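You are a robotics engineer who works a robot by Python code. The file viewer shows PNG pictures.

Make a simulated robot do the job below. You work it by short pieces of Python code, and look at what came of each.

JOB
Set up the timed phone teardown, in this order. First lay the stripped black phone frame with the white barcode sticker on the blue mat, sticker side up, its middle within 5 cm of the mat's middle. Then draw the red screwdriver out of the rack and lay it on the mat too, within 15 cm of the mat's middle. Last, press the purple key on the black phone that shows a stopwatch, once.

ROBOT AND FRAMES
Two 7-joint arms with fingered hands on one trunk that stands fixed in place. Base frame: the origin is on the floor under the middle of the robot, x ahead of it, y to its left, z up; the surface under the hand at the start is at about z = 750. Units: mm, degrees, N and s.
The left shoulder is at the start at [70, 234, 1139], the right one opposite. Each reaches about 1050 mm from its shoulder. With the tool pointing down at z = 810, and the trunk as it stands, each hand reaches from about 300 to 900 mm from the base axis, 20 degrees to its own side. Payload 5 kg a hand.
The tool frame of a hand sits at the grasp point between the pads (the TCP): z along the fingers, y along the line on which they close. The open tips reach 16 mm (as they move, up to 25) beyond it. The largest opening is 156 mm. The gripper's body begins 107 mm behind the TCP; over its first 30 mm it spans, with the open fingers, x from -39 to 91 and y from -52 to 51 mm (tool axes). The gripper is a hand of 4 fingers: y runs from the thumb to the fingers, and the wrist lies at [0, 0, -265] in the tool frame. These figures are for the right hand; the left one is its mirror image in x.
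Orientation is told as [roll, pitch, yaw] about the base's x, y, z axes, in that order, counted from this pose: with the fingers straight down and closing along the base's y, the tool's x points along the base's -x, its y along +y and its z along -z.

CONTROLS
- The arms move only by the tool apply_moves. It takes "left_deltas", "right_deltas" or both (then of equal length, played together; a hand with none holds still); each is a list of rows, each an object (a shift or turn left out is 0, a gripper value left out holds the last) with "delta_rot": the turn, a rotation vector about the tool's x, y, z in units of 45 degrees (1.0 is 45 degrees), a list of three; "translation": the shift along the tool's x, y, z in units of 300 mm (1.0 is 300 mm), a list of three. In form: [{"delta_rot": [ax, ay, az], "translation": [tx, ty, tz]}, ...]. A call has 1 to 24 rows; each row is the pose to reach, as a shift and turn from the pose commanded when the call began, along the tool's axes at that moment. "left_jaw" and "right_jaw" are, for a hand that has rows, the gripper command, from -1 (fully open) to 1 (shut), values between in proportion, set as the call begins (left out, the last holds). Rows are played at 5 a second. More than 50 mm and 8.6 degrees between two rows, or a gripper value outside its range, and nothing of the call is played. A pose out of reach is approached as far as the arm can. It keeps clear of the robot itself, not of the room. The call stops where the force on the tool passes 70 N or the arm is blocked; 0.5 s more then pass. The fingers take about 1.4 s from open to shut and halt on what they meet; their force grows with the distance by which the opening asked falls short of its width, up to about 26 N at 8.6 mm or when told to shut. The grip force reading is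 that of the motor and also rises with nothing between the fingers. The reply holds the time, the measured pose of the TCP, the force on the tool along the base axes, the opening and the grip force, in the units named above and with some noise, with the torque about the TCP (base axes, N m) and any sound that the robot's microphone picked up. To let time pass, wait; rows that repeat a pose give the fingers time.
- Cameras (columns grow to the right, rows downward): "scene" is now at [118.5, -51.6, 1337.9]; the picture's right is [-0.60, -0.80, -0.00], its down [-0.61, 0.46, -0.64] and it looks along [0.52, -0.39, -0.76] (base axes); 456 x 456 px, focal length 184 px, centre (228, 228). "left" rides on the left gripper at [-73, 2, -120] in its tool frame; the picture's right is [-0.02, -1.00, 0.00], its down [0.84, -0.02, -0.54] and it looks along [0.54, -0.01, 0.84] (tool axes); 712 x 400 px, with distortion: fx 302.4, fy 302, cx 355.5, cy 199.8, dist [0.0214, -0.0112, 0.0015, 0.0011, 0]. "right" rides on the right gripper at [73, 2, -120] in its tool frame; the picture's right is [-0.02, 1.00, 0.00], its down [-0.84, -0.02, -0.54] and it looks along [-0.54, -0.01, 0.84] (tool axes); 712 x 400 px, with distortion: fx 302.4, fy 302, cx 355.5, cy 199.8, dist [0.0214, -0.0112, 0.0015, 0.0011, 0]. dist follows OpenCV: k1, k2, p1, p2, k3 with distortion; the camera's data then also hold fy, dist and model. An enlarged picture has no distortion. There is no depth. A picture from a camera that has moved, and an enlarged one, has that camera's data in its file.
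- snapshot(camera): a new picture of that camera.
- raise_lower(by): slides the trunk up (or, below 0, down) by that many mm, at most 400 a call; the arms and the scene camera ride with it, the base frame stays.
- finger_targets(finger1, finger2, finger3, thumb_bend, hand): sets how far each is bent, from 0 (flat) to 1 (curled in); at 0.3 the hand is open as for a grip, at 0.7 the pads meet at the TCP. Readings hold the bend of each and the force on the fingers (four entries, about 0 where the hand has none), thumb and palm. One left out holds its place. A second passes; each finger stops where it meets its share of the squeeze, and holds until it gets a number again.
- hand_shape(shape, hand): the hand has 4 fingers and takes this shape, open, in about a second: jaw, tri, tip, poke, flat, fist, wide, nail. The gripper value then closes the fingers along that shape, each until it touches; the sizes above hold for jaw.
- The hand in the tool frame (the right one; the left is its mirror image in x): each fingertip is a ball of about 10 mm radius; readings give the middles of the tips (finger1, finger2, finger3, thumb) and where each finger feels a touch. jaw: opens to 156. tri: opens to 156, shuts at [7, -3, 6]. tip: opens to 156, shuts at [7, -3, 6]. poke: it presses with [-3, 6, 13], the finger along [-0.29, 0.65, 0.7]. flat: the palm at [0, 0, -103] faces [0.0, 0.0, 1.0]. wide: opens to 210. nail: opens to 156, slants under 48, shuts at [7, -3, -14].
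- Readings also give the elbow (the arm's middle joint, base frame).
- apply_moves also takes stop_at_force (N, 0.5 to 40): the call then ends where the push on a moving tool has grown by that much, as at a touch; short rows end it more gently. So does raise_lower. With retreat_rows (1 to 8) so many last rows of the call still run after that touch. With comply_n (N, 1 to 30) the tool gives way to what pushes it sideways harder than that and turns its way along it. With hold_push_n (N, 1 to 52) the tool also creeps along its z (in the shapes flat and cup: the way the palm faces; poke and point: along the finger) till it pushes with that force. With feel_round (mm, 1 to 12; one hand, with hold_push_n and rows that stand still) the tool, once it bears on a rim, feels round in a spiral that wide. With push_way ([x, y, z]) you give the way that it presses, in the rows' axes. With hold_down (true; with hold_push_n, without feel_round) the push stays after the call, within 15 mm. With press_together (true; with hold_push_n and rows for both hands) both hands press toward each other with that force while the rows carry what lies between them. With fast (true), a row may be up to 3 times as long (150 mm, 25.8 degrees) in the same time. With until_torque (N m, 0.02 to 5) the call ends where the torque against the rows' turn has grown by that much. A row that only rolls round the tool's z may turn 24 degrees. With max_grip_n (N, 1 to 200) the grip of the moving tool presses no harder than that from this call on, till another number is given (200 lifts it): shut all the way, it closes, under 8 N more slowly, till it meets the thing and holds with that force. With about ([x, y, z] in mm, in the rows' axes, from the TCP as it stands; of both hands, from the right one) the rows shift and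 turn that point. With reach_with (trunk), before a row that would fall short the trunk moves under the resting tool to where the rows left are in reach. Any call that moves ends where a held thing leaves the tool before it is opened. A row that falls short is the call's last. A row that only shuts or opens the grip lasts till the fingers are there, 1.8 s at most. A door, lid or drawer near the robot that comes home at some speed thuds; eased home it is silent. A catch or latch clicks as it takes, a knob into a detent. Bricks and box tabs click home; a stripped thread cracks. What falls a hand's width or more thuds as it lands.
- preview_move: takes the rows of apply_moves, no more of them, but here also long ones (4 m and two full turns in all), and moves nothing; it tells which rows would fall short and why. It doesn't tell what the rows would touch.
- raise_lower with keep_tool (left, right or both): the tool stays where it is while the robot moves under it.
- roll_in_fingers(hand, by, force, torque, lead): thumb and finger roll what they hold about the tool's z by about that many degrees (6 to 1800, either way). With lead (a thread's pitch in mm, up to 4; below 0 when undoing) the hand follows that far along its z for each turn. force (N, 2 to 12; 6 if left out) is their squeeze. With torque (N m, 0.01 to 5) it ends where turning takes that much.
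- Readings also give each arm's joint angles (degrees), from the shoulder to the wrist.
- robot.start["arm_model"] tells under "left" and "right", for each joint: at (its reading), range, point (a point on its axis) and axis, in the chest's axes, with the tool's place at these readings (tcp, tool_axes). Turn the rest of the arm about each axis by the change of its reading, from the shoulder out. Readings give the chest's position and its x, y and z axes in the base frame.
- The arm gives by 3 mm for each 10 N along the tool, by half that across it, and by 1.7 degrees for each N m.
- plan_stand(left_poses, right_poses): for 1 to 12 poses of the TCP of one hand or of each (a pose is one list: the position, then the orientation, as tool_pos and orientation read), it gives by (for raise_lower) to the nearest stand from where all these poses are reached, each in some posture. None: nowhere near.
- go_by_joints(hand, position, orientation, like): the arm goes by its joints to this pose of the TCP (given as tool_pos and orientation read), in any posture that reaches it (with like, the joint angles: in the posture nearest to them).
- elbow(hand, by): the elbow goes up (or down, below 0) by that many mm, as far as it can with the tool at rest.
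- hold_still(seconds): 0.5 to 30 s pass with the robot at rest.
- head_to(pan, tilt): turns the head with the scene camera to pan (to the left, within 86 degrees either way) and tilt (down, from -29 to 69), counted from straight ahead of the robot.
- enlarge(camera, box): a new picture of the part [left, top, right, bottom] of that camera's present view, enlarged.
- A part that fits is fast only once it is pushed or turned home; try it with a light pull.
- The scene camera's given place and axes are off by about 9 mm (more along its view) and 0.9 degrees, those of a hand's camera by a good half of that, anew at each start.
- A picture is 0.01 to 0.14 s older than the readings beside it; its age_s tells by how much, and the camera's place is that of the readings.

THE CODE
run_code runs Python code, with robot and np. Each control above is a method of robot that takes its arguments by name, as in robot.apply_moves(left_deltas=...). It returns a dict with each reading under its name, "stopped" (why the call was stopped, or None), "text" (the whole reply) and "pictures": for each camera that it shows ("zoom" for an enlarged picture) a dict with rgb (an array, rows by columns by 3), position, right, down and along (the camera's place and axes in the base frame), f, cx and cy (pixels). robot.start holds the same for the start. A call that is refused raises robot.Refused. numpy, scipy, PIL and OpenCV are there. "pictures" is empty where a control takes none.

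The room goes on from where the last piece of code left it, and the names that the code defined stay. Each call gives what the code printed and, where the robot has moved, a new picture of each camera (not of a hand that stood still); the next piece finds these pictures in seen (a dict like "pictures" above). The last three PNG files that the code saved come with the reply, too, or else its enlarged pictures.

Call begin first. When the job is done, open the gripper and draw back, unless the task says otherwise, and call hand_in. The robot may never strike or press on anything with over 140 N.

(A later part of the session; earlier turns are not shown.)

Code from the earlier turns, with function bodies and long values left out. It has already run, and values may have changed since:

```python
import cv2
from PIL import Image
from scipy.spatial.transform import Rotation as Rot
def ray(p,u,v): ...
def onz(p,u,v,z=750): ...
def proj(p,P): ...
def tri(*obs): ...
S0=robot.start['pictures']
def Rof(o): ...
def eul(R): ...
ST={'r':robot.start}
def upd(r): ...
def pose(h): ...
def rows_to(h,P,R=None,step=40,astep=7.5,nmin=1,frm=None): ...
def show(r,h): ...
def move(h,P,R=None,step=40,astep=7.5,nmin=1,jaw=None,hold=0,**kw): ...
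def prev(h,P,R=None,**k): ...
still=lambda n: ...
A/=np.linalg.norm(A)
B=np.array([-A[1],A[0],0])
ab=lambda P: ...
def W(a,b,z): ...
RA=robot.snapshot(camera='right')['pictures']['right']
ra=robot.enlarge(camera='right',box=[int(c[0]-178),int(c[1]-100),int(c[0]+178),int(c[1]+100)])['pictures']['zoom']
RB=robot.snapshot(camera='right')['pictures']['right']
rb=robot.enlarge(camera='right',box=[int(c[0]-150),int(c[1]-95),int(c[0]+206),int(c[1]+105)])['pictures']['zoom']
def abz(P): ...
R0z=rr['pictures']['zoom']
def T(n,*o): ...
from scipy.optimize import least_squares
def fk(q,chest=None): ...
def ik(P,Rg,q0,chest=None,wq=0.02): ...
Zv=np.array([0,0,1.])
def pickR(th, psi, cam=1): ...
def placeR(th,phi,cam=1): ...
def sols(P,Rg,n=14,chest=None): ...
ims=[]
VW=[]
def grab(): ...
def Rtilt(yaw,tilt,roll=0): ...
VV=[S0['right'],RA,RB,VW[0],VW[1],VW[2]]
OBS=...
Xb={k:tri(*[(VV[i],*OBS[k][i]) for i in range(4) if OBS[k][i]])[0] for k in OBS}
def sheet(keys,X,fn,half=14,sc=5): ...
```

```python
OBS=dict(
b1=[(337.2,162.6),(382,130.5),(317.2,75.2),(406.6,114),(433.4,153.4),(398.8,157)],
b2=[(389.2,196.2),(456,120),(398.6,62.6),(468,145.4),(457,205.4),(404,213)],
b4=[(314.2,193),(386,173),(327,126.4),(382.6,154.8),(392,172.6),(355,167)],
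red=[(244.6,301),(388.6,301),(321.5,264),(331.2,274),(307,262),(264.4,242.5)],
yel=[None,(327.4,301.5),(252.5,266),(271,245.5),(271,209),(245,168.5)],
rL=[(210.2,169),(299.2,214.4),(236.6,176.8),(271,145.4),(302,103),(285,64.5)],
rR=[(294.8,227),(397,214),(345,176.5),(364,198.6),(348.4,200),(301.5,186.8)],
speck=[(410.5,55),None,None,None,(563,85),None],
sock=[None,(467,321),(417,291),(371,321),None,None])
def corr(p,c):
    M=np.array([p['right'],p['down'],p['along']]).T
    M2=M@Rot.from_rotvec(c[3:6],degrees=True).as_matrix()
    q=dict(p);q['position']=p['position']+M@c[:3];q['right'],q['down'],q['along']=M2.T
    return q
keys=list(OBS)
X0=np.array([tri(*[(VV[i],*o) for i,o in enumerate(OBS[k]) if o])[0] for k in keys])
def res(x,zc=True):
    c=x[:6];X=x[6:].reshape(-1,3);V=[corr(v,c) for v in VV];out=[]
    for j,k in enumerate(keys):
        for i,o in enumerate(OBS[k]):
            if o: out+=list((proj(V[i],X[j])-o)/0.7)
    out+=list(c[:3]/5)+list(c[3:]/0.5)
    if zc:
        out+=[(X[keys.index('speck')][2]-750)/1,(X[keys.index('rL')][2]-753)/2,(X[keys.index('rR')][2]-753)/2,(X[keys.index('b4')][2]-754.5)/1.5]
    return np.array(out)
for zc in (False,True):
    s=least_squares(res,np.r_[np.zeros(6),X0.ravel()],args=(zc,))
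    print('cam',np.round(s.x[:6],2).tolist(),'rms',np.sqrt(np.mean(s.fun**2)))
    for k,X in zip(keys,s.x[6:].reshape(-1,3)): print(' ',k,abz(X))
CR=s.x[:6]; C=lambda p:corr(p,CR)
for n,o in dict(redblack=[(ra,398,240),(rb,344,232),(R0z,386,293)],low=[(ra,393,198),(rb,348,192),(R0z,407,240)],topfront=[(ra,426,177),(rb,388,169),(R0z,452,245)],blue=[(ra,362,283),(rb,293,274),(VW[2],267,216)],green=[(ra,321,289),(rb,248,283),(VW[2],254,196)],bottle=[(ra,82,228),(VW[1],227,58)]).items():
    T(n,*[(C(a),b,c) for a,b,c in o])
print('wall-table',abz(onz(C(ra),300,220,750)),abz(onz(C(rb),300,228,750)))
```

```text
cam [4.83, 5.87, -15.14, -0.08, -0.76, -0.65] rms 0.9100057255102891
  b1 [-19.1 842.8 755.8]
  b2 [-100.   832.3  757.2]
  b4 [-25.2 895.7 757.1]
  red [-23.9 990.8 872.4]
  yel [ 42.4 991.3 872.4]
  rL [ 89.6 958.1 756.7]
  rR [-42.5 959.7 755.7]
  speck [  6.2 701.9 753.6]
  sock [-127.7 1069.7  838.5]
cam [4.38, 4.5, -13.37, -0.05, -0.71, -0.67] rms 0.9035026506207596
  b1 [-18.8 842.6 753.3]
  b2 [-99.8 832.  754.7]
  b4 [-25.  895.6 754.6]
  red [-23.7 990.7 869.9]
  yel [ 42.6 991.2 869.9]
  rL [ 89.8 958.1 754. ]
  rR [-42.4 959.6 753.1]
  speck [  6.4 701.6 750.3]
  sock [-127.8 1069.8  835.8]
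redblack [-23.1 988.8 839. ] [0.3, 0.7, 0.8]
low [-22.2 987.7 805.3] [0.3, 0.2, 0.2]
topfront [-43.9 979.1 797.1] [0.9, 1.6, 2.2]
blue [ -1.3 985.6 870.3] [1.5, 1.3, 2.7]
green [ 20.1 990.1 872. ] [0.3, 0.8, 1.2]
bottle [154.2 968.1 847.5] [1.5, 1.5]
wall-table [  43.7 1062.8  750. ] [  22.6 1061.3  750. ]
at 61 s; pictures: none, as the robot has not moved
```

```python
def tipsW(r,h='right'):
    return np.array(r[h+'_tool_pos'])+np.array(r[h+'_fingertips'])@Rof(r[h+'_orientation']).T
def overlay(p,pts,fn=None,rad=10,sc=1,col=(255,0,255),img=None):
    im=(p['rgb'] if img is None else img).copy()
    for P in pts:
        u=proj(p,P); d=np.dot(P-p['position'],p['along'])
        cv2.circle(im,(int(round(u[0])),int(round(u[1]))),max(1,int(rad*p['f']/d)),col,1)
    if fn: Image.fromarray(im).save(fn)
    return im
overlay(C(VW[2]),tipsW(ST['r']),'ov.png')
def pickR(th,psi):
    h=-np.cos(np.radians(psi))*A+np.sin(np.radians(psi))*B
    z=np.sin(np.radians(th))*h-np.cos(np.radians(th))*Zv
    x=(-np.cos(np.radians(th))*h-np.sin(np.radians(th))*Zv)
    return np.array([x,np.cross(z,x),z]).T
TH=32
Rp=pickR(TH,13);G=np.array([-22,0,6.5])
GP=W(-23.3,989.3,846)
Pp=GP-Rp@G; print(eul(Rp),abz(Pp))
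for dz in (0,-100):
    ch=np.array([0,0,1143+dz]);print('dz',dz)
    print('pick');sols(Pp,Rp,chest=ch,n=10)
    print('lift');sols(Pp+[0,0,100],Rp,chest=ch,n=6)
for dz in (0,150):
  ch=np.array([0,0,1143+dz])
  for phi in (-44.5,-15,15,135.5):
    Rq=placeR(TH,phi,1);print('place',dz,phi);sols(W(-120,500,763)-Rq@G,Rq,n=6,chest=ch)
```

```text
[ -0.  -32.   32.6] [ -1.8 984.3 839.9]
dz 0
pick
  m 35 [  82.1   69.5 -100.4   37.1  -45.4   66.6   13.6] elb [ 239.2  543.5 1116.3] wr [ 134.8  952.8 1064.3]
  m 35 [ 77.6  69.4 -91.8  36.6 -50.1  67.8  14.4] elb [ 239.   542.9 1109. ] wr [ 134.8  952.8 1064.3]
  m 34 [ 68.5  68.4 -73.9  35.6 -60.2  70.4  15.8] elb [ 237.2  541.6 1093.6] wr [ 134.8  952.8 1064.3]
  m 33 [ 57.   65.2 -47.2  34.5 -77.   74.9  17.1] elb [ 230.4  539.6 1069.7] wr [ 134.8  952.8 1064.3]
  m 32 [ 55.5  64.5 -42.9  34.4 -80.   75.7  17.3] elb [ 228.7  539.2 1065.7] wr [ 134.8  952.8 1064.3]
  m 25 [ 85.4  19.2 102.   55.7 118.   89.7 -20.8] elb [  -1.9  543.7 1110.7] wr [ 134.8  952.8 1064.3]
lift
  m 35 [ 83.6  70.3 -80.8  37.2 -64.1  77.6  20.9] elb [ 242.1  543.3 1131.7] wr [ 134.8  952.8 1164.3]
  m 34 [  74.7   72.   -60.5   58.6  101.9  -78.6 -138.5] elb [ 255.4  537.6 1123.1] wr [ 134.8  952.8 1164.3]
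  m 31 [ 66.   66.2 -43.5  36.2 -85.7  83.9  22.2] elb [ 230.3  544.8 1099.1] wr [ 134.8  952.8 1164.3]
  m 20 [  55.1   54.1    2.8   37.8 -123.2   94.8   20. ] elb [ 190.6  546.6 1052.9] wr [ 134.8  952.8 1164.3]
  m 19 [  54.9   52.5    7.    38.2 -127.4   95.9   19.4] elb [ 184.6  546.7 1048.8] wr [ 134.8  952.8 1164.3]
  m 18 [-48.3 125.7  -9.2  48.5   8.2  63.5   2.5] elb [ 203.6  537.6 1252.5] wr [ 134.8  952.8 1164.3]
dz -100
pick
  m 35 [ 85.   70.4 -83.4  37.3 -62.7  77.2  20.7] elb [ 242.6  543.2 1033.9] wr [ 134.8  952.8 1064.3]
  m 34 [ 72.6  68.5 -59.   36.5 -76.1  81.1  21.9] elb [ 236.6  544.2 1013.1] wr [ 134.8  952.8 1064.3]
  m 34 [  65.8   70.   -46.5   58.8   95.9  -81.5 -137.9] elb [ 250.3  538.2 1005.4] wr [ 134.8  952.8 1064.3]
  m 30 [  58.    66.6  -32.2   58.9   88.4  -85.2 -137.8] elb [240.2 539.  984.3] wr [ 134.8  952.8 1064.3]
  m 14 [-52.1 118.4   9.5  44.7 -10.6  65.3   9.2] elb [ 227.8  538.9 1123.2] wr [ 134.8  952.8 1064.3]
lift
  m 28 [  93.1   69.6  -70.7   54.3  101.4  -86.9 -136.4] elb [ 239.8  543.8 1062.3] wr [ 134.8  952.8 1164.3]
  m 25 [ 87.3  65.3 -60.4  31.3 -84.5  90.4  23.9] elb [ 215.8  552.2 1051.3] wr [ 134.8  952.8 1164.3]
  m 20 [109.4  20.4 101.5  54.5  95.5  94.6 -14.5] elb [  14.9  535.8 1142.8] wr [ 134.8  952.8 1164.3]
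  m 19 [127.7  29.2 127.8  52.8  59.8  79.4 -10.6] elb [  84.7  524.1 1207. ] wr [ 134.8  952.8 1164.3]
place 0 -44.5
  m 12 [-37.1  -0.6 -26.2 132.2 -68.7 -72.3 158.3] elb [236.4  66.2 844.9] wr [-120.2  281.7  925.3]
  m 12 [-35.3   3.6 -27.3 132.3 -66.5 -75.8 160. ] elb [248.6  90.  839.3] wr [-120.2  281.7  925.3]
  m 6 [-29.7  16.3 -31.5 132.9 -59.5 -85.8 166.1] elb [278.1 167.4 832. ] wr [-120.2  281.7  925.3]
  m 5 [-43.9 -18.4 -22.9 131.7 -77.5 -57.3 152.5] elb [174.7 -20.5 884.7] wr [-120.2  281.7  925.3]
  m 1 [  83.6   53.8 -114.9  138.1 -158.2  114.    40.3] elb [ 147.9  562.7 1103.6] wr [-120.3  281.7  925.3]
place 0 -15
place 0 15
  m 3 [ -54.8    9.6   25.2  140.6 -122.2   38.4 -128.7] elb [354.4  75.2 920.5] wr [ 67.9 389.  925.3]
place 0 135.5
  m 23 [  86.8   66.  -120.9   83.8  -38.9   92.1  137.2] elb [ 221.3  549.6 1116.9] wr [-119.8  718.3  925.3]
  m 22 [  82.5   66.6 -115.2   83.5  -40.9   93.1  138.4] elb [ 225.2  547.5 1107.6] wr [-119.7  718.3  925.3]
  m 1 [113.6  -4.9 146.   97.   43.1  94.5  77.3] elb [-124.   442.8 1259.1] wr [-119.7  718.3  925.3]
  m 1 [100.  -22.  127.   98.9  60.1 109.1  66. ] elb [-192.8  376.6 1182.2] wr [-119.7  718.3  925.3]
place 150 -44.5
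  m 9 [ -15.5   37.5  -48.8  114.6  -45.7  -90.5 -163. ] elb [ 297.1  308.3 1004.3] wr [-120.2  281.7  925.3]
  m 1 [  74.7   39.3 -127.   118.9 -163.   105.6   54.9] elb [  71.1  549.9 1198.1] wr [-120.3  281.7  925.3]
place 150 -15
  m 21 [   3.9   68.7  -76.9  122.3  -43.5  -72.  -150.8] elb [ 330.4  447.3 1136.5] wr [-12.7 309.9 925.3]
  m 10 [  4.2  69.9 -61.1 133.7 151.9  73.   12.5] elb [ 327.6  456.4 1146.8] wr [-12.8 309.9 925.3]
  m 10 [ 21.7  71.  -79.  133.4 154.   76.   16.9] elb [ 305.9  480.9 1160.8] wr [-12.8 309.9 925.3]
  m 5 [ 165.1  115.8  123.4  121.9  -47.2  -67.3 -156.6] elb [ 354.8  406.3 1116.7] wr [-12.7 309.9 925.3]
  m 1 [-50.2 -22.   -4.9 122.7 -40.9 -15.4 115.2] elb [ 182.   -44.  1060.1] wr [-12.7 309.9 925.3]
  m 1 [ -50.5  -22.    12.   125.5 -157.9   15.7 -120. ] elb [ 191.4  -40.8 1059.3] wr [-12.7 309.9 925.3]
place 150 15
  m 26 [ -30.1   80.8  -37.9  118.3  -69.1  -34.8 -140.2] elb [ 374.2  442.6 1214.2] wr [ 68.  389.  925.3]
  m 26 [  -2.5   84.   -67.   118.3  -67.9  -38.3 -137.5] elb [ 358.1  462.9 1226.2] wr [ 68.  389.  925.3]
  m 16 [ -49.7   67.8  -14.   118.1  -71.6  -24.9 -148.7] elb [ 408.3  377.5 1178.4] wr [ 68.  389.  925.3]
  m 10 [-46.5 -12.6   9.4 133.8  40.4 -40.   38.1] elb [ 225.9    0.8 1032.7] wr [ 67.9 389.  925.3]
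  m 1 [-43.2 -22.   13.5 133.9  41.5 -47.   29.5] elb [ 170.   -17.9 1031.4] wr [ 67.9 389.  925.3]
place 150 135.5
  m 11 [ 85.5 -11.9 134.2  82.   65.5  99.1  71.4] elb [-159.8  425.6 1243.2] wr [-119.8  718.3  925.3]
  m 10 [ 87.4  -9.7 137.4  81.7  62.5  96.9  72.5] elb [-153.1  436.  1253. ] wr [-119.7  718.3  925.3]
  m 7 [ 24.3  45.6 -40.2  62.3 -81.9 107.9 136.6] elb [ 195.5  471.7 1065.7] wr [-119.8  718.3  925.3]
at 61 s; pictures: ov.png
```

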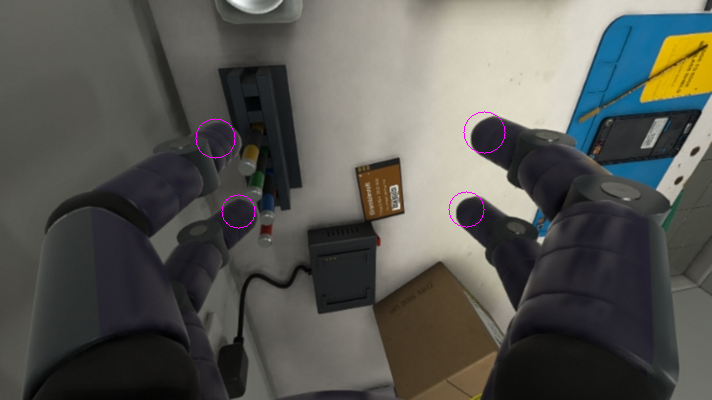

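```python
r=move('right',W(20,760,980),[0,0,35],jaw=1-2*60/156)
r=upd(robot.elbow(hand='right',by=-120)); show(r,'right')
```

```text
t 63.9 stop None | pos [527.7, -544.8, 982.3] ori [0.3, -0.3, 34.9] F [0.2, 0.5, 0.4] M [-0.04, 0.0, -0.02] w 59.5 gF 0.1 ff [0.0, 0.1, 0.0, 0.1, 0.0, 0.0]
   joints [-6.8, 137.3, -22.2, 92.0, -38.6, 67.2, 39.0] elbow [130.9, -481.9, 1389.5] chest [0.2, 0.0, 1143.9]
   > right joints allow a turn about the tool's z of: [140.0, -220.0]
t 65.5 stop None | pos [527.8, -545.2, 982.4] ori [0.3, -0.4, 34.9] F [-0.3, 0.5, -0.4] M [-0.03, -0.05, -0.03] w 59.5 gF 0.1 ff [0.0, 0.0, 0.0, 0.0, 0.0, 0.0]
   joints [-0.2, 113.4, -6.7, 89.1, -66.0, 84.0, 51.5] elbow [101.1, -554.6, 1275.1] chest [0.9, -0.1, 1141.7]
at 66 s; pictures: scene, right
```

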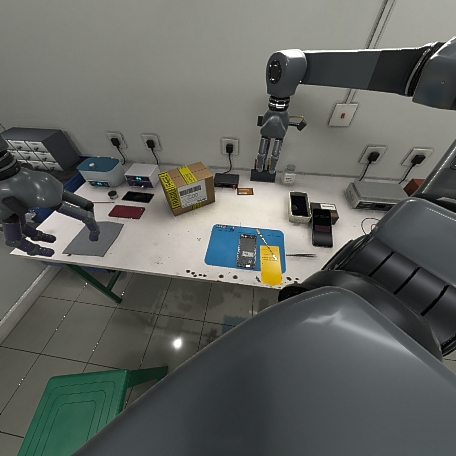

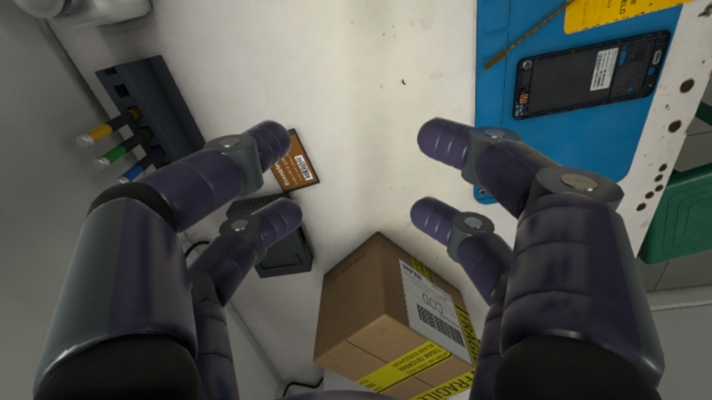

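```python
Ppre=W(0,790,970)
q,e=ik(Ppre,Rp,np.array([50,80,-65,80,-60,70,30.]));print(q,e,abz(fk(q)[2][3]))
q0=np.array(ST['r']['right_joint angles'])
for t in np.linspace(0,1,6):
    p,R,pts=fk(q0+(q-q0)*t);print(abz(p),eul(R),abz(pts[3]))
print('box',abz(onz(C(seen['right']),379,231,750)),abz(onz(C(RA),574,54,750)))
```

```text
[ 57.6 105.4 -61.8  93.  -58.2  63.8  40.5] 0.004593143447466203 [ 397.3  423.1 1190. ]
[ 19.3 757.2 982.7] [ 0.3 -0.2 35. ] [ 325.4  464.4 1277.9]
[ 31.1 767.4 983.2] [-0.1 -6.4 33.5] [ 348.   449.8 1266.9]
[ 35.4 775.3 980.5] [ -0.1 -12.8  32.6] [ 367.   438.  1251.2]
[ 31.7 781.5 976.3] [ -0.  -19.2  32.1] [ 381.7  429.4 1232.1]
[ 19.6 786.4 972.2] [  0.1 -25.7  32. ] [ 391.8  424.5 1211.2]
[ -0. 790. 970.] [  0.  -32.   32.6] [ 397.3  423.1 1190. ]
box [-205.1  766.2  750. ] [-205.8  769.6  750. ]
at 66 s; pictures: none, as the robot has not moved
```

```python
r=upd(robot.go_by_joints(hand='right',position=list(map(float,Ppre)),orientation=list(map(float,eul(Rp))),like=list(map(float,q)))); show(r,'right')
r=upd(robot.finger_targets(finger1=0.53,finger2=0.61,finger3=0.61,thumb_bend=0.53,hand='right')); show(r,'right'); print(r['right_fingertips'],r['right_bend'])
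prev('right',Pp+[0,0,80],Rp)
```

```text
t 69.6 stop None | pos [563.0, -552.2, 969.2] ori [0.1, -32.2, 32.3] F [0.1, -0.6, -0.5] M [0.01, 0.0, 0.02] w 59.5 gF 0.0 ff [0.0, 0.0, 0.1, 0.0, 0.1, 0.0]
   joints [54.0, 106.1, -59.8, 93.3, -56.7, 62.5, 40.0] elbow [23.2, -577.8, 1199.2] chest [0.6, 0.2, 1144.3]
t 70.5 stop None | pos [563.1, -552.1, 969.2] ori [0.1, -32.2, 32.3] F [-0.8, -0.3, -0.2] M [0.02, -0.01, -0.01] w 69.6 gF 0.1 ff [0.0, 0.1, 0.0, 0.0, 0.0, 0.1]
   joints [54.0, 106.1, -59.7, 93.3, -56.7, 62.5, 40.0] elbow [23.2, -577.8, 1199.2] chest [0.7, 0.2, 1144.3]
[[22.2, 42.3, 6.1], [-22.3, 27.4, 5.2], [-22.0, -26.9, 5.4], [21.5, -42.1, 6.5]] [0.53, 0.61, 0.61, 0.53]
every row is in reach
right fingertips at the last pose, as now bent (base frame): [[670.0, -662.0, 904.0], [709.0, -654.0, 927.0], [738.0, -699.0, 927.0], [715.0, -732.0, 904.0]]
at 71 s; pictures: scene, right
```

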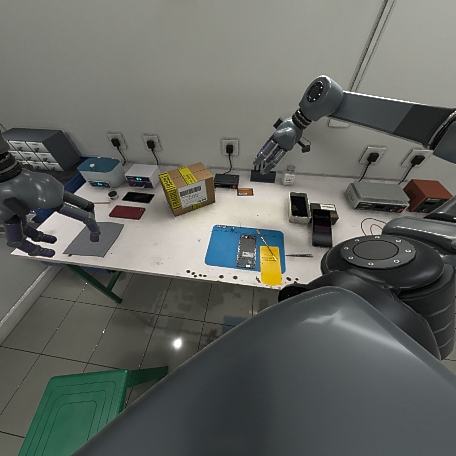

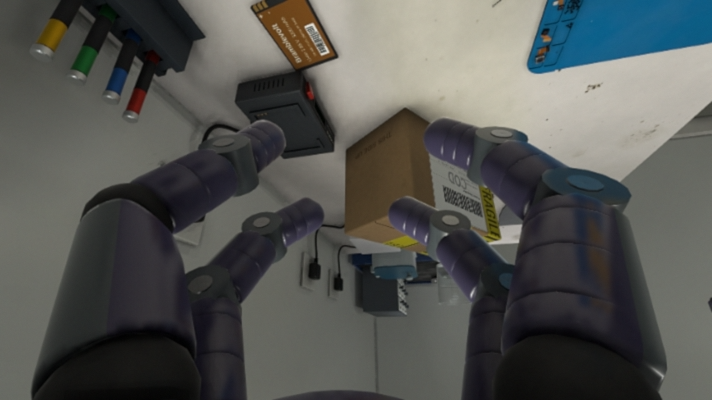

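```python
G=np.array([-22.1,0.2,6.0]); Pp=GP-Rp@G
r=move('right',Pp+[0,0,85]-50*B,Rp,step=30)
r=move('right',Pp+[0,0,70],Rp,step=6,stop_at_force=4,hold=2)
print([abz(x) for x in tipsW(r)])
RD=robot.snapshot(camera='right')['pictures']['right']
capR=W(-23.7,990.7,870)
print(proj(C(RD),capR),proj(C(RD),W(-22.2,987.7,805.3)))
c=proj(seen['scene'],GP+[0,0,30])
zs=robot.enlarge(camera='scene',box=[int(c[0]-30),int(c[1]-38),int(c[0]+46),int(c[1]+38)])['pictures']['zoom']
rd=robot.enlarge(camera='right',box=[178,20,534,220])['pictures']['zoom']
```

```text
t 72.3 stop None | pos [667.9, -652.5, 926.2] ori [-0.2, -31.9, 32.9] F [0.2, 0.0, 0.0] M [-0.03, 0.01, -0.03] w 70.0 gF 0.2 ff [0.1, 0.0, 0.0, 0.0, 0.0, 0.1]
   joints [57.1, 79.2, -51.6, 56.2, -70.7, 75.1, 28.9] elbow [159.9, -572.6, 1109.7] chest [0.1, 0.4, 1144.3]
   > right joints allow a turn about the tool's z of: [140.0, -200.0]
t 75.1 stop None | pos [705.1, -688.2, 908.6] ori [0.0, -31.8, 32.6] F [0.8, 0.6, -0.1] M [0.03, 0.0, 0.02] w 70.0 gF 0.1 ff [0.0, 0.0, 0.0, 0.0, 0.1, 0.0]
   joints [66.2, 67.1, -52.3, 35.7, -78.3, 79.6, 20.3] elbow [222.3, -544.8, 1097.8] chest [0.5, 0.2, 1144.3]
   > right joints allow a turn about the tool's z of: [150.0, -190.0]
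[array([  3.5, 940.5, 891.7]), array([-29.6, 963.4, 915.9]), array([ -17.2, 1016.3,  915.6]), array([  22.5, 1023.7,  891.8])]
[350.1 145.5] [354.8  68. ]
at 75 s; pictures: scene, right, 104_zoom.png, 105_zoom.png
```

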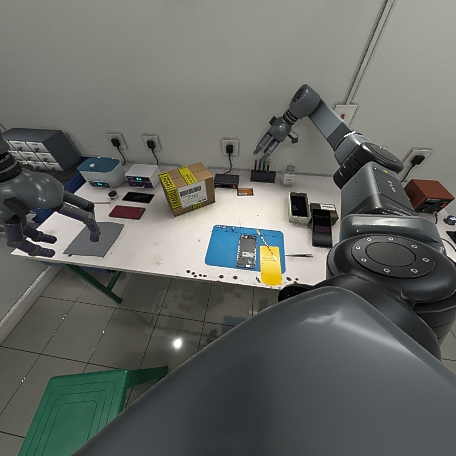

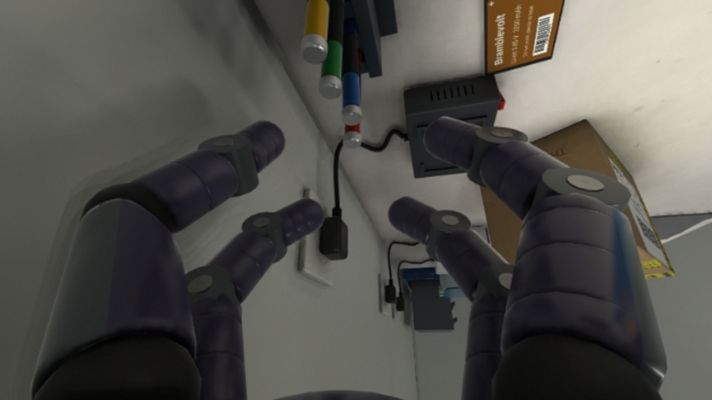

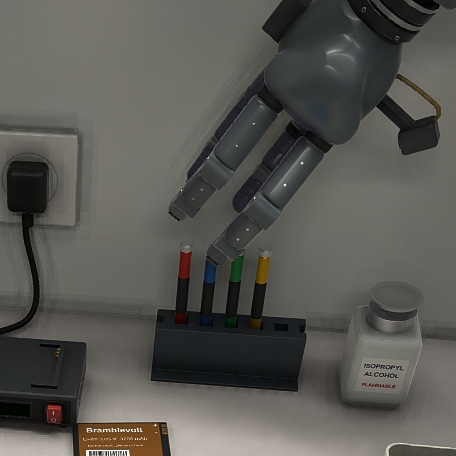

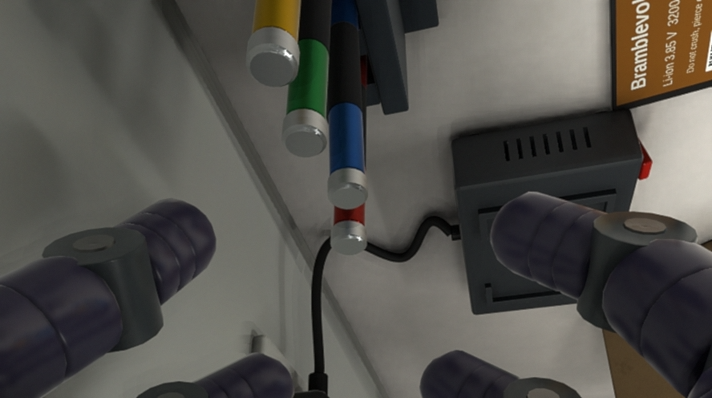

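```python
T('cap',*[(C(v),*o) for v,o in zip(VV,OBS['red'])],(C(rd),349,243))
T('cap ra rb rd',(C(ra),402,289),(C(rb),339,284),(C(rd),349,243))
r=move('right',Pp+[0,0,35],Rp,step=5,stop_at_force=3,hold=2)
print([abz(x) for x in tipsW(r)])
c=proj(seen['scene'],GP+[0,0,30])
zs=robot.enlarge(camera='scene',box=[int(c[0]-30),int(c[1]-38),int(c[0]+46),int(c[1]+38)])['pictures']['zoom']
re=robot.enlarge(camera='right',box=[238,110,474,243])['pictures']['zoom']
print(proj(C(re),capR))
```

```text
cap [-23.6 990.5 869.8] [1.4, 0.4, 0.8, 1.5, 0.7, 0.4, 1.9]
cap ra rb rd [-23.2 990.7 870.8] [0.8, 1.8, 2.6]
t 77.0 stop None | pos [705.3, -688.2, 874.4] ori [0.0, -31.8, 32.6] F [0.0, 1.2, 0.7] M [-0.02, -0.01, 0.02] w 70.0 gF 0.1 ff [0.0, 0.0, 0.0, 0.0, 0.0, 0.0]
   joints [62.5, 66.5, -52.0, 35.1, -76.2, 76.9, 18.6] elbow [226.4, -546.3, 1085.7] chest [0.7, 0.2, 1144.3]
   > right joints allow a turn about the tool's z of: [150.0, -190.0]
[array([  3.3, 940.7, 857.5]), array([-29.7, 963.6, 881.7]), array([ -17.4, 1016.5,  881.4]), array([  22.4, 1023.8,  857.6])]
[339.6 246.6]
at 77 s; pictures: scene, right, 108_zoom.png, 109_zoom.png
```

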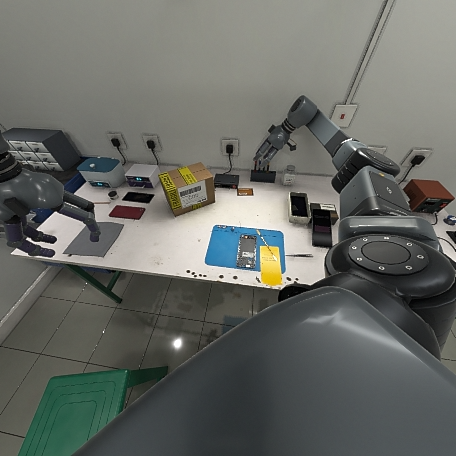

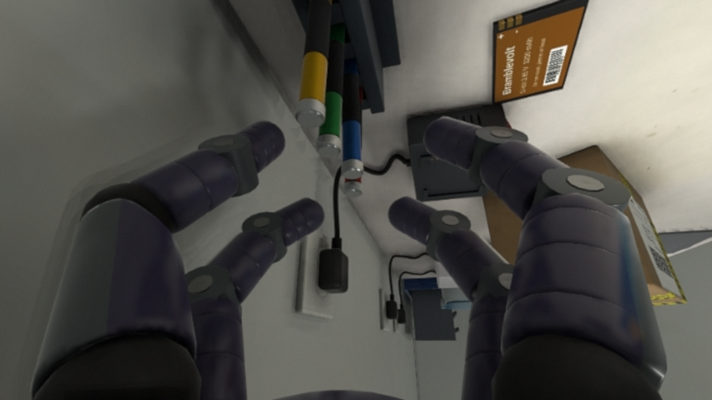

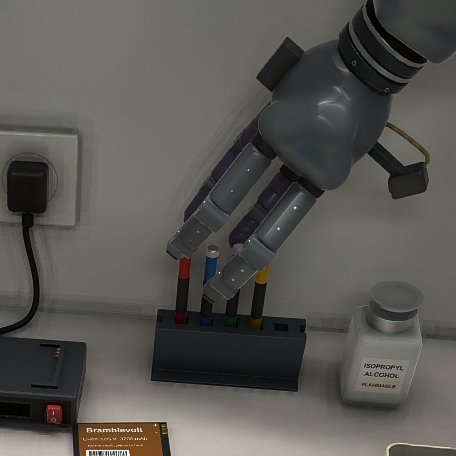

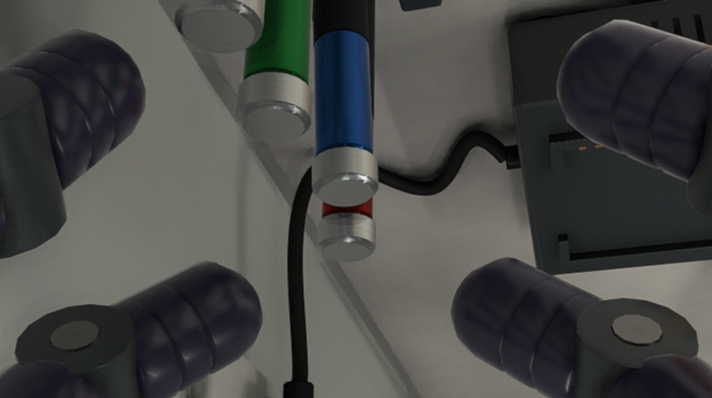

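```python
r=move('right',Pp+0.7*B,Rp,step=5,stop_at_force=3,hold=2)
tp=tipsW(r);print([abz(x) for x in tp])
c=proj(seen['scene'],GP+[0,0,30])
zs=robot.enlarge(camera='scene',box=[int(c[0]-30),int(c[1]-38),int(c[0]+46),int(c[1]+38)])['pictures']['zoom']
off=np.array([186,246])-proj(zs,capR);print(off)
z2=dict(zs);z2['cx']+=off[0];z2['cy']+=off[1]
im=overlay(z2,tp); im=overlay(z2,[W(-23.3,989.3,846),W(-22.2,987.7,805.3)],rad=2,col=(0,255,255),img=im)
Image.fromarray(im[130:400,90:360]).resize((810,810),Image.BICUBIC).save('ov.png')
re=robot.enlarge(camera='right',box=[238,140,474,273])['pictures']['zoom']
overlay(C(re),tp,'ov2.png')
```

```text
t 79.3 stop None | pos [705.3, -689.7, 839.7] ori [0.1, -32.2, 32.6] F [-0.2, 0.4, 0.2] M [0.04, 0.0, 0.02] w 70.0 gF 0.0 ff [0.0, 0.0, 0.0, 0.1, 0.0, 0.0]
   joints [58.9, 65.3, -51.5, 33.4, -73.9, 74.3, 16.0] elbow [223.2, -542.5, 1076.4] chest [0.7, 0.2, 1144.3]
   > right joints allow a turn about the tool's z of: [150.0, -190.0]
[array([  4.3, 941.7, 822.8]), array([-28.6, 964.6, 847.2]), array([ -16.3, 1017.5,  846.8]), array([  23.3, 1024.9,  822.7])]
[ 4.1 10.9]
at 79 s; pictures: scene, right, ov.png, ov2.png
```

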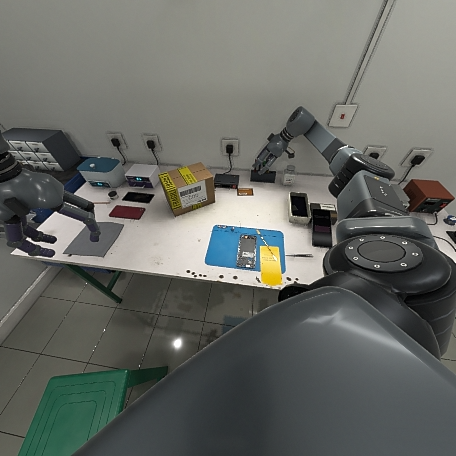

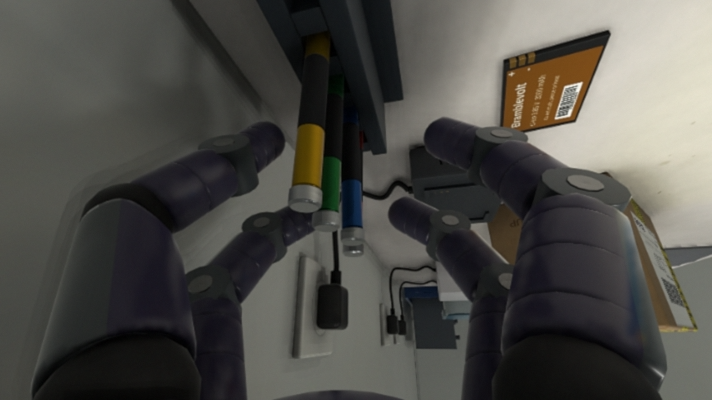

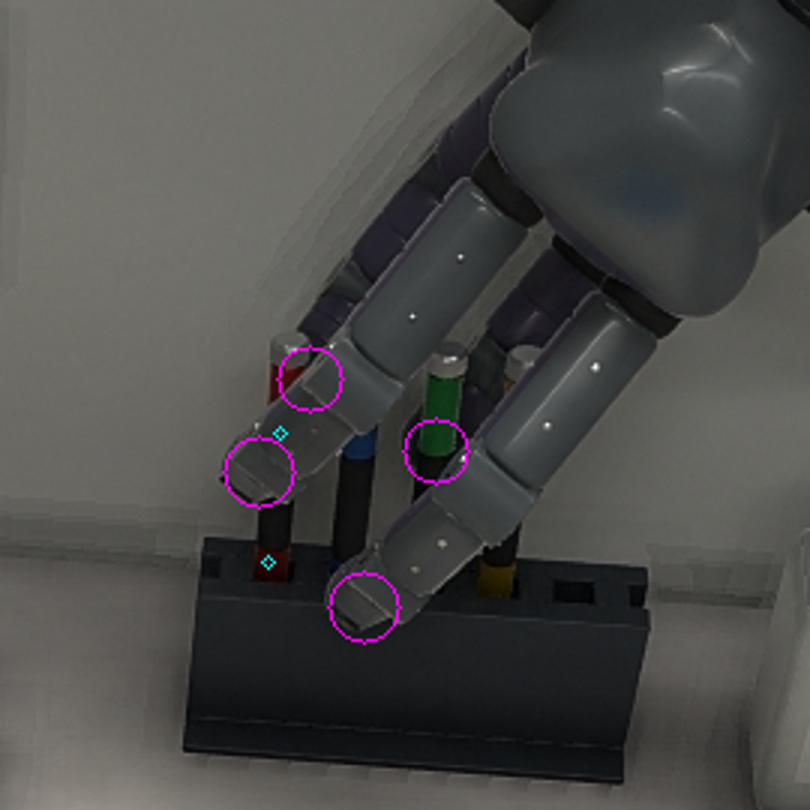

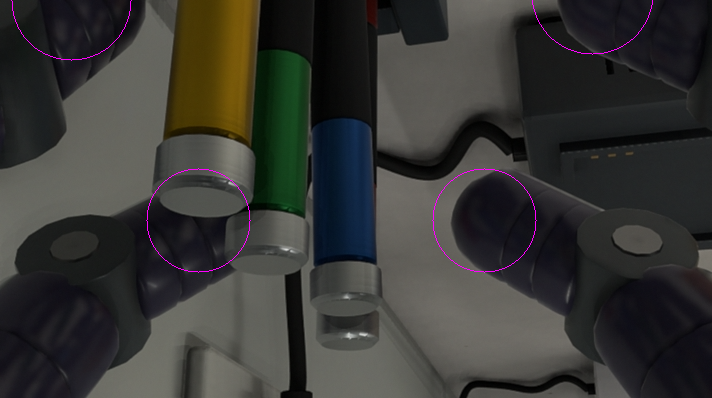

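```python
r=upd(robot.finger_targets(finger2=0.655,finger3=0.655,hand='right')); show(r,'right'); print(r['right_fingertips'],r['right_bend'],r.get('right_touch'))
r=upd(robot.finger_targets(finger2=0.71,finger3=0.71,hand='right')); show(r,'right'); print(r['right_fingertips'],r['right_bend'],r.get('right_touch'))
zs=robot.enlarge(camera='scene',box=[int(c[0]-30),int(c[1]-38),int(c[0]+46),int(c[1]+38)])['pictures']['zoom']
re=robot.enlarge(camera='right',box=[238,140,474,273])['pictures']['zoom']
```

```text
t 80.1 stop None | pos [705.3, -689.6, 839.6] ori [0.2, -32.2, 32.6] F [0.2, 0.2, 1.0] M [0.02, -0.02, -0.01] w 70.0 gF 0.2 ff [0.0, 0.0, 0.1, 0.1, 0.0, 0.0]
   joints [58.9, 65.3, -51.5, 33.4, -73.9, 74.3, 16.1] elbow [223.2, -542.5, 1076.4] chest [0.7, 0.2, 1144.3]
[[22.2, 42.3, 6.1], [-22.4, 18.6, 6.4], [-22.7, -18.8, 6.3], [22.1, -43.0, 6.1]] [0.53, 0.65, 0.65, 0.53] None
t 81.3 stop None | pos [704.7, -690.3, 839.4] ori [0.1, -32.3, 32.6] F [-0.2, 0.1, 3.1] M [0.02, -0.04, -0.02] w 70.0 gF 8.9 ff [0.0, 8.7, 8.6, 0.0, 0.1, 0.0]
   joints [58.9, 65.4, -51.5, 33.5, -73.9, 74.3, 16.0] elbow [223.2, -542.5, 1076.4] chest [0.6, 0.3, 1144.3]
[[22.2, 42.3, 6.1], [-22.2, 11.7, 6.8], [-21.0, -12.4, 6.7], [22.1, -43.0, 6.1]] [0.53, 0.69, 0.69, 0.53] [None, [-22.8, 5.0, 7.3], [-21.7, -5.3, 7.2], None]
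at 81 s; pictures: scene, 117_zoom.png, 118_zoom.png
```

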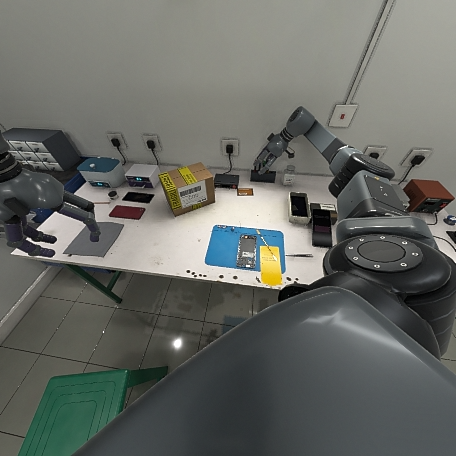

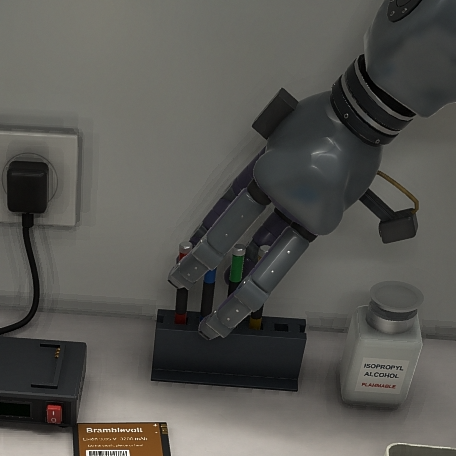

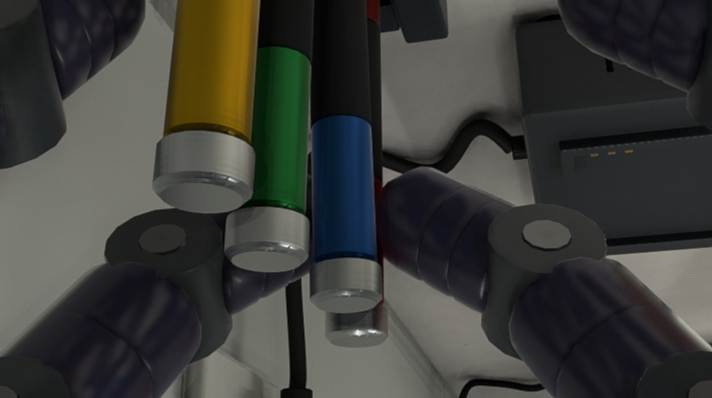

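```python
p,R=pose('right')
r=move('right',p+[0,0,25],R,step=3,stop_at_force=7); print(r['right_fingertips'],r.get('right_touch'))
zs=robot.enlarge(camera='scene',box=[int(c[0]-30),int(c[1]-38),int(c[0]+46),int(c[1]+38)])['pictures']['zoom']
```

```text
t 83.4 stop None | pos [705.5, -689.2, 862.9] ori [0.1, -32.2, 32.6] F [0.1, 0.4, -0.4] M [-0.01, 0.0, -0.01] w 70.0 gF 8.3 ff [0.1, 8.5, 8.4, 0.0, 0.1, 0.0]
   joints [61.1, 66.3, -51.6, 34.8, -75.2, 76.1, 17.8] elbow [223.1, -543.4, 1083.3] chest [0.7, 0.2, 1144.3]
   > right joints allow a turn about the tool's z of: [150.0, -190.0]
[[22.2, 42.3, 6.1], [-22.2, 11.7, 6.8], [-21.0, -12.4, 6.7], [22.1, -43.0, 6.1]] [None, [-22.4, 5.7, 7.2], [-21.9, -4.7, 7.6], None]
at 83 s; pictures: scene, right, 121_zoom.png
```

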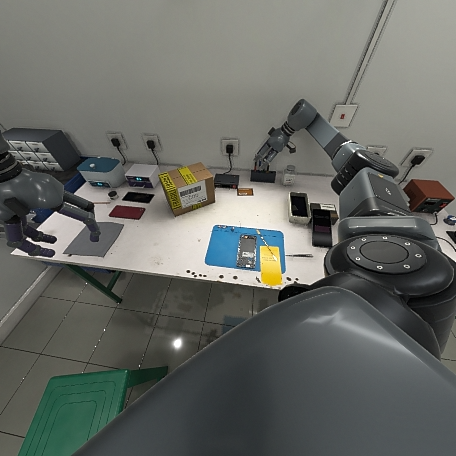

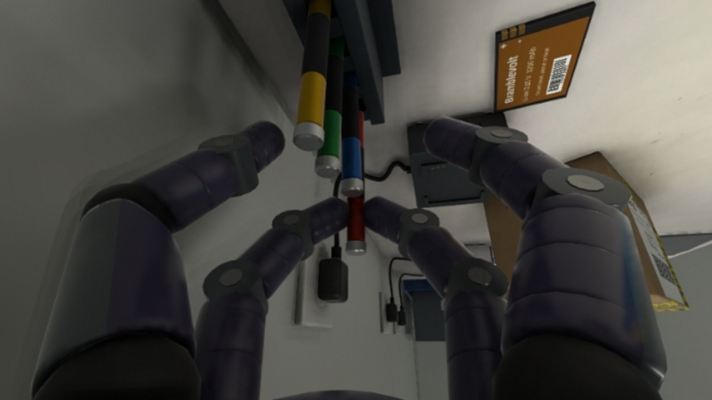

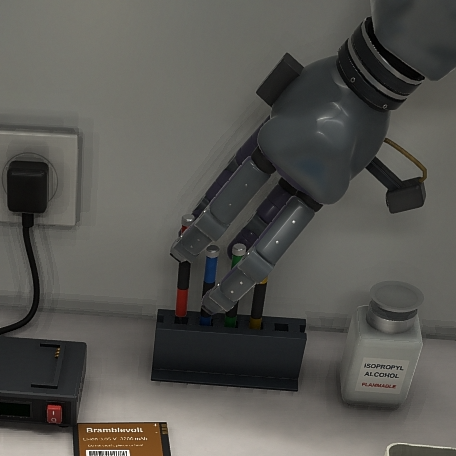

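```python
p,R=pose('right')
r=move('right',p+[0,0,62],R,step=5,stop_at_force=7); print(r['right_fingertips'],r.get('right_touch'))
zs=robot.enlarge(camera='scene',box=[int(c[0]-30),int(c[1]-38),int(c[0]+46),int(c[1]+38)])['pictures']['zoom']
```

```text
t 86.5 stop None | pos [705.8, -689.9, 926.3] ori [0.1, -32.2, 32.6] F [-0.2, 0.6, -0.4] M [0.04, 0.0, 0.03] w 70.0 gF 8.7 ff [0.0, 8.6, 8.4, 0.1, 0.1, 0.0]
   joints [68.1, 67.1, -52.0, 35.5, -79.2, 81.2, 20.8] elbow [227.0, -547.0, 1102.6] chest [0.7, 0.1, 1144.3]
   > right joints allow a turn about the tool's z of: [150.0, -190.0]
[[22.2, 42.3, 6.1], [-22.2, 11.7, 6.8], [-21.0, -12.4, 6.7], [22.1, -43.0, 6.1]] [None, [-22.3, 5.0, 6.5], [-22.4, -5.6, 6.7], None]
at 87 s; pictures: scene, right, 124_zoom.png
```

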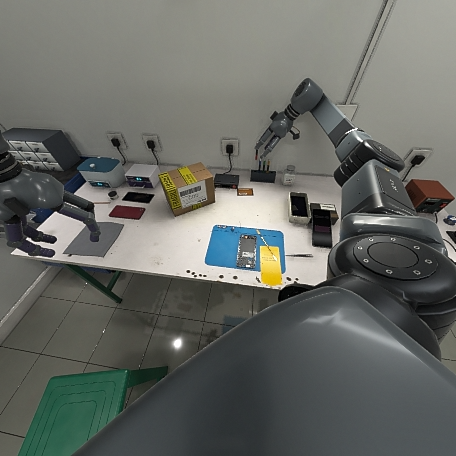

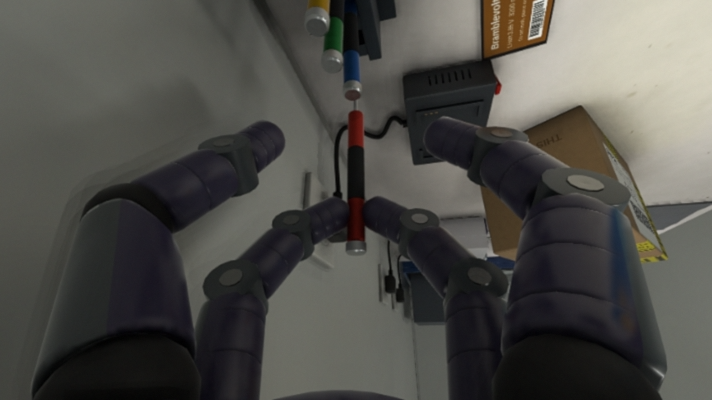

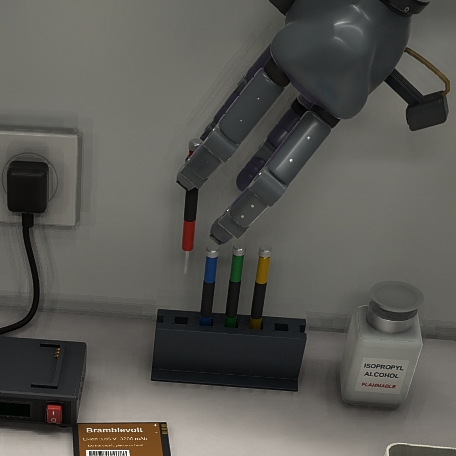

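```python
RH=seen['right']
p,R=pose('right')
r=move('right',W(-20,700,925),R,step=20); print(r.get('right_touch'))
Rq=placeR(TH,122,1); G=np.array([-22.2,0,6.8])
GQ=W(-112,555,763); Pq=GQ-Rq@G
print(eul(Rq),Rot.from_matrix(pose('right')[1].T@Rq).as_rotvec(degrees=True))
prev('right',Pq+[0,0,110],Rq,astep=6)
q=np.array(r['right_joint angles']);p0,Rc=pose('right');w=Rot.from_matrix(Rc.T@Rq).as_rotvec()
for t in np.linspace(0,1,7):
    Rt=Rc@Rot.from_rotvec(w*t).as_matrix();Pt=p0+(Pq+[0,0,110]-p0)*t
    q,e=ik(Pt,Rt,q);u=Rt@(Rp.T@(-Zv));print(q,round(e,1),'tip',abz(Pt+Rt@G+92*u),'wrist',abz(fk(q)[2][5]))
```

```text
t 90.0 stop None | pos [513.7, -474.3, 924.7] ori [0.0, -32.3, 32.6] F [0.0, -1.5, -0.5] M [-0.02, 0.02, -0.01] w 70.0 gF 7.8 ff [0.0, 8.1, 8.1, 0.0, 0.0, 0.0]
   joints [52.1, 116.0, -66.5, 111.7, -55.3, 49.1, 43.1] elbow [-25.7, -564.1, 1231.0] chest [-0.3, 0.5, 1144.9]
   > right joints allow a turn about the tool's z of: [180.0, -220.0]
[None, [-21.7, 4.9, 6.4], [-21.9, -5.0, 7.4], None]
[  0.  58. -58.] [-21.9  69.2  96.2]
every row is in reach
right fingertips at the last pose, as now bent (base frame): [[499.0, -267.0, 911.0], [485.0, -302.0, 873.0], [465.0, -315.0, 873.0], [427.0, -312.0, 911.0]]
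[ 52.  115.8 -66.4 111.5 -55.3  49.2  43.1] 0.0 tip [-43.3 704.  838.8] wrist [ 116.7  667.2 1148.4]
[ 45.7 108.5 -54.4 108.5 -63.4  63.9  70. ] 0.0 tip [-46.3 661.  832.4] wrist [  62.6  675.7 1165.2]
[ 45.1  97.2 -48.4 103.  -68.6  81.   91.9] 0.0 tip [-53.4 616.3 832.3] wrist [  14.3  695.1 1167. ]
[ 47.5  86.5 -48.2  96.4 -69.5  94.6 110.3] 0.0 tip [-65.7 572.3 837.8] wrist [ -24.3  719.8 1152.9]
[ 48.6  79.1 -50.2  90.2 -65.6 102.5 127. ] 0.0 tip [-83.4 531.4 847.6] wrist [ -50.2  744.  1124.2]
[ 47.4  74.8 -52.6  85.8 -58.1 105.4 142.8] 0.0 tip [-106.3  495.3  860.1] wrist [ -62.2  761.6 1083.6]
[ 44.1  73.2 -55.   84.1 -48.2 103.9 157.7] 0.0 tip [-133.6  465.6  873. ] wrist [ -60.8  767.3 1035.6]
at 90 s; pictures: scene, right
```

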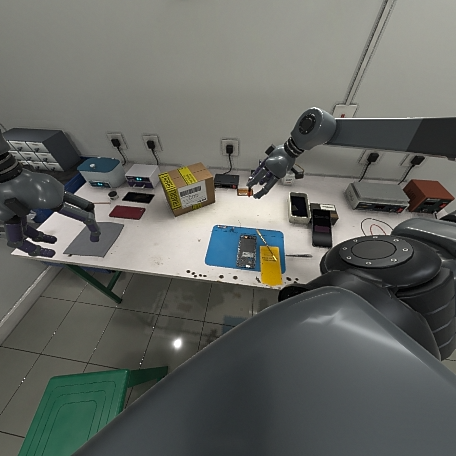

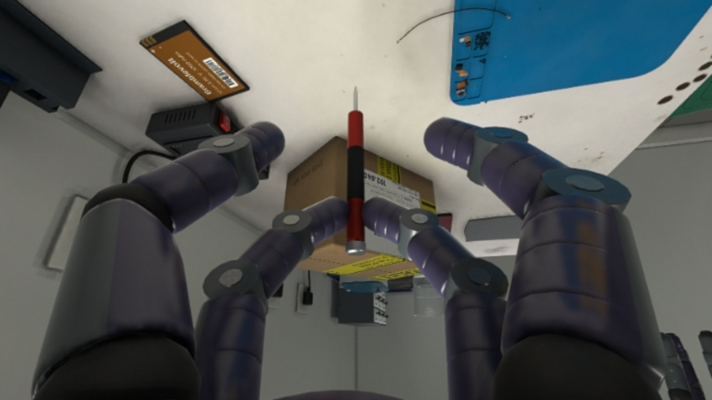

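```python
r=move('right',Pq+[0,0,110],Rq,astep=5.2); print(r.get('right_touch'))
prev('right',Pq,Rq)
c=proj(seen['scene'],GQ+[0,0,70])
zs=robot.enlarge(camera='scene',box=[int(c[0]-50),int(c[1]-50),int(c[0]+50),int(c[1]+50)])['pictures']['zoom']
```

```text
t 95.2 stop None | pos [472.9, -304.3, 895.9] ori [-0.3, 58.1, -58.6] F [-0.2, 0.6, 0.0] M [-0.01, 0.0, -0.05] w 70.0 gF 8.0 ff [0.1, 8.1, 8.1, 0.0, 0.0, 0.0]
   joints [35.2, 70.3, -42.9, 83.7, -51.8, 106.4, 160.2] elbow [169.9, -555.0, 1045.1] chest [-0.0, 0.2, 1144.9]
   > right joints allow a turn about the tool's z of: [10.0, -330.0]
[None, [-21.9, 5.4, 6.7], [-22.0, -4.9, 6.7], None]
every row is in reach
right fingertips at the last pose, as now bent (base frame): [[497.0, -266.0, 801.0], [484.0, -301.0, 763.0], [464.0, -314.0, 763.0], [425.0, -311.0, 801.0]]
at 95 s; pictures: scene, right, 131_zoom.png
```

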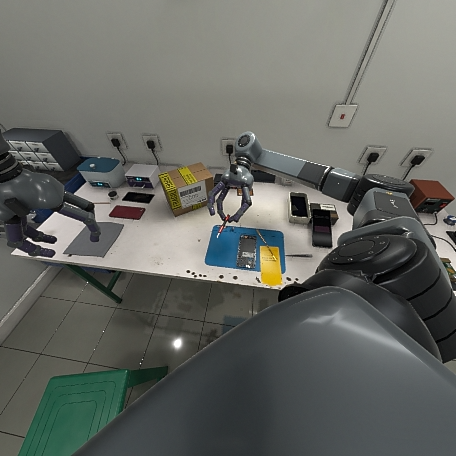

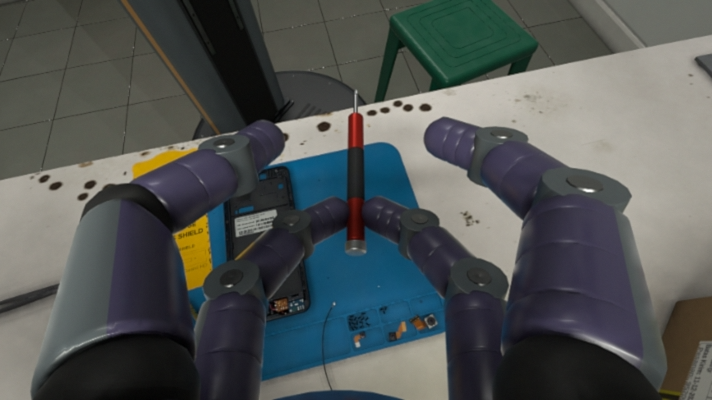

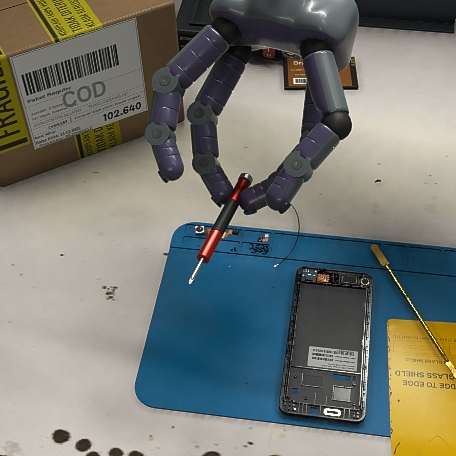

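```python
Rq=placeR(TH+3,122,1); GQ=W(-114,550,763); Pq=GQ-Rq@G
r=move('right',Pq+[0,0,18],Rq,step=15,hold=1)
r=move('right',Pq+[0,0,-7],Rq,step=1.5,stop_at_force=2); print(r.get('right_touch'),[abz(x) for x in tipsW(r)])
c=proj(seen['scene'],GQ+[0,0,10])
zs=robot.enlarge(camera='scene',box=[int(c[0]-38),int(c[1]-38),int(c[0]+38),int(c[1]+38)])['pictures']['zoom']
```

```text
t 97.1 stop None | pos [468.3, -297.2, 802.8] ori [0.2, 55.2, -57.9] F [1.1, 0.5, -0.3] M [-0.01, -0.02, -0.01] w 70.0 gF 8.2 ff [0.0, 8.1, 8.2, 0.0, 0.1, 0.0]
   joints [31.1, 67.9, -46.3, 81.4, -57.8, 100.0, 153.3] elbow [169.0, -548.6, 1024.9] chest [-0.1, 0.5, 1144.9]
   > right joints allow a turn about the tool's z of: [20.0, -330.0]
t 100.6 stop stopped in row 15 (right hand): the force on the tool changed by as much as was asked; the commanded pose now lies on the row's line, as far along as the tool got | pos [468.1, -295.9, 784.1] ori [0.0, 55.0, -57.8] F [0.1, -0.4, 1.4] M [-0.03, 0.04, -0.03] w 70.0 gF 7.7 ff [0.0, 7.5, 8.0, 0.1, 0.0, 0.0]
   joints [30.7, 66.8, -47.0, 79.8, -58.8, 99.4, 151.9] elbow [170.0, -547.1, 1020.0] chest [-0.3, 0.5, 1144.8]
   > right joints allow a turn about the tool's z of: [20.0, -330.0]
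   > stopped in row 15 (right hand): the force on the tool changed by as much as was asked; the commanded pose now lies on the row's line, as far along as the tool got
[None, [-22.1, 4.5, 6.6], [-23.3, -4.8, 6.9], None] [array([-161.7,  533.9,  798.8]), array([-126.1,  552.2,  763.3]), array([-102.9,  544.9,  763.1]), array([-78.7, 514.3, 798.7])]
at 101 s; pictures: scene, right, 135_zoom.png
```

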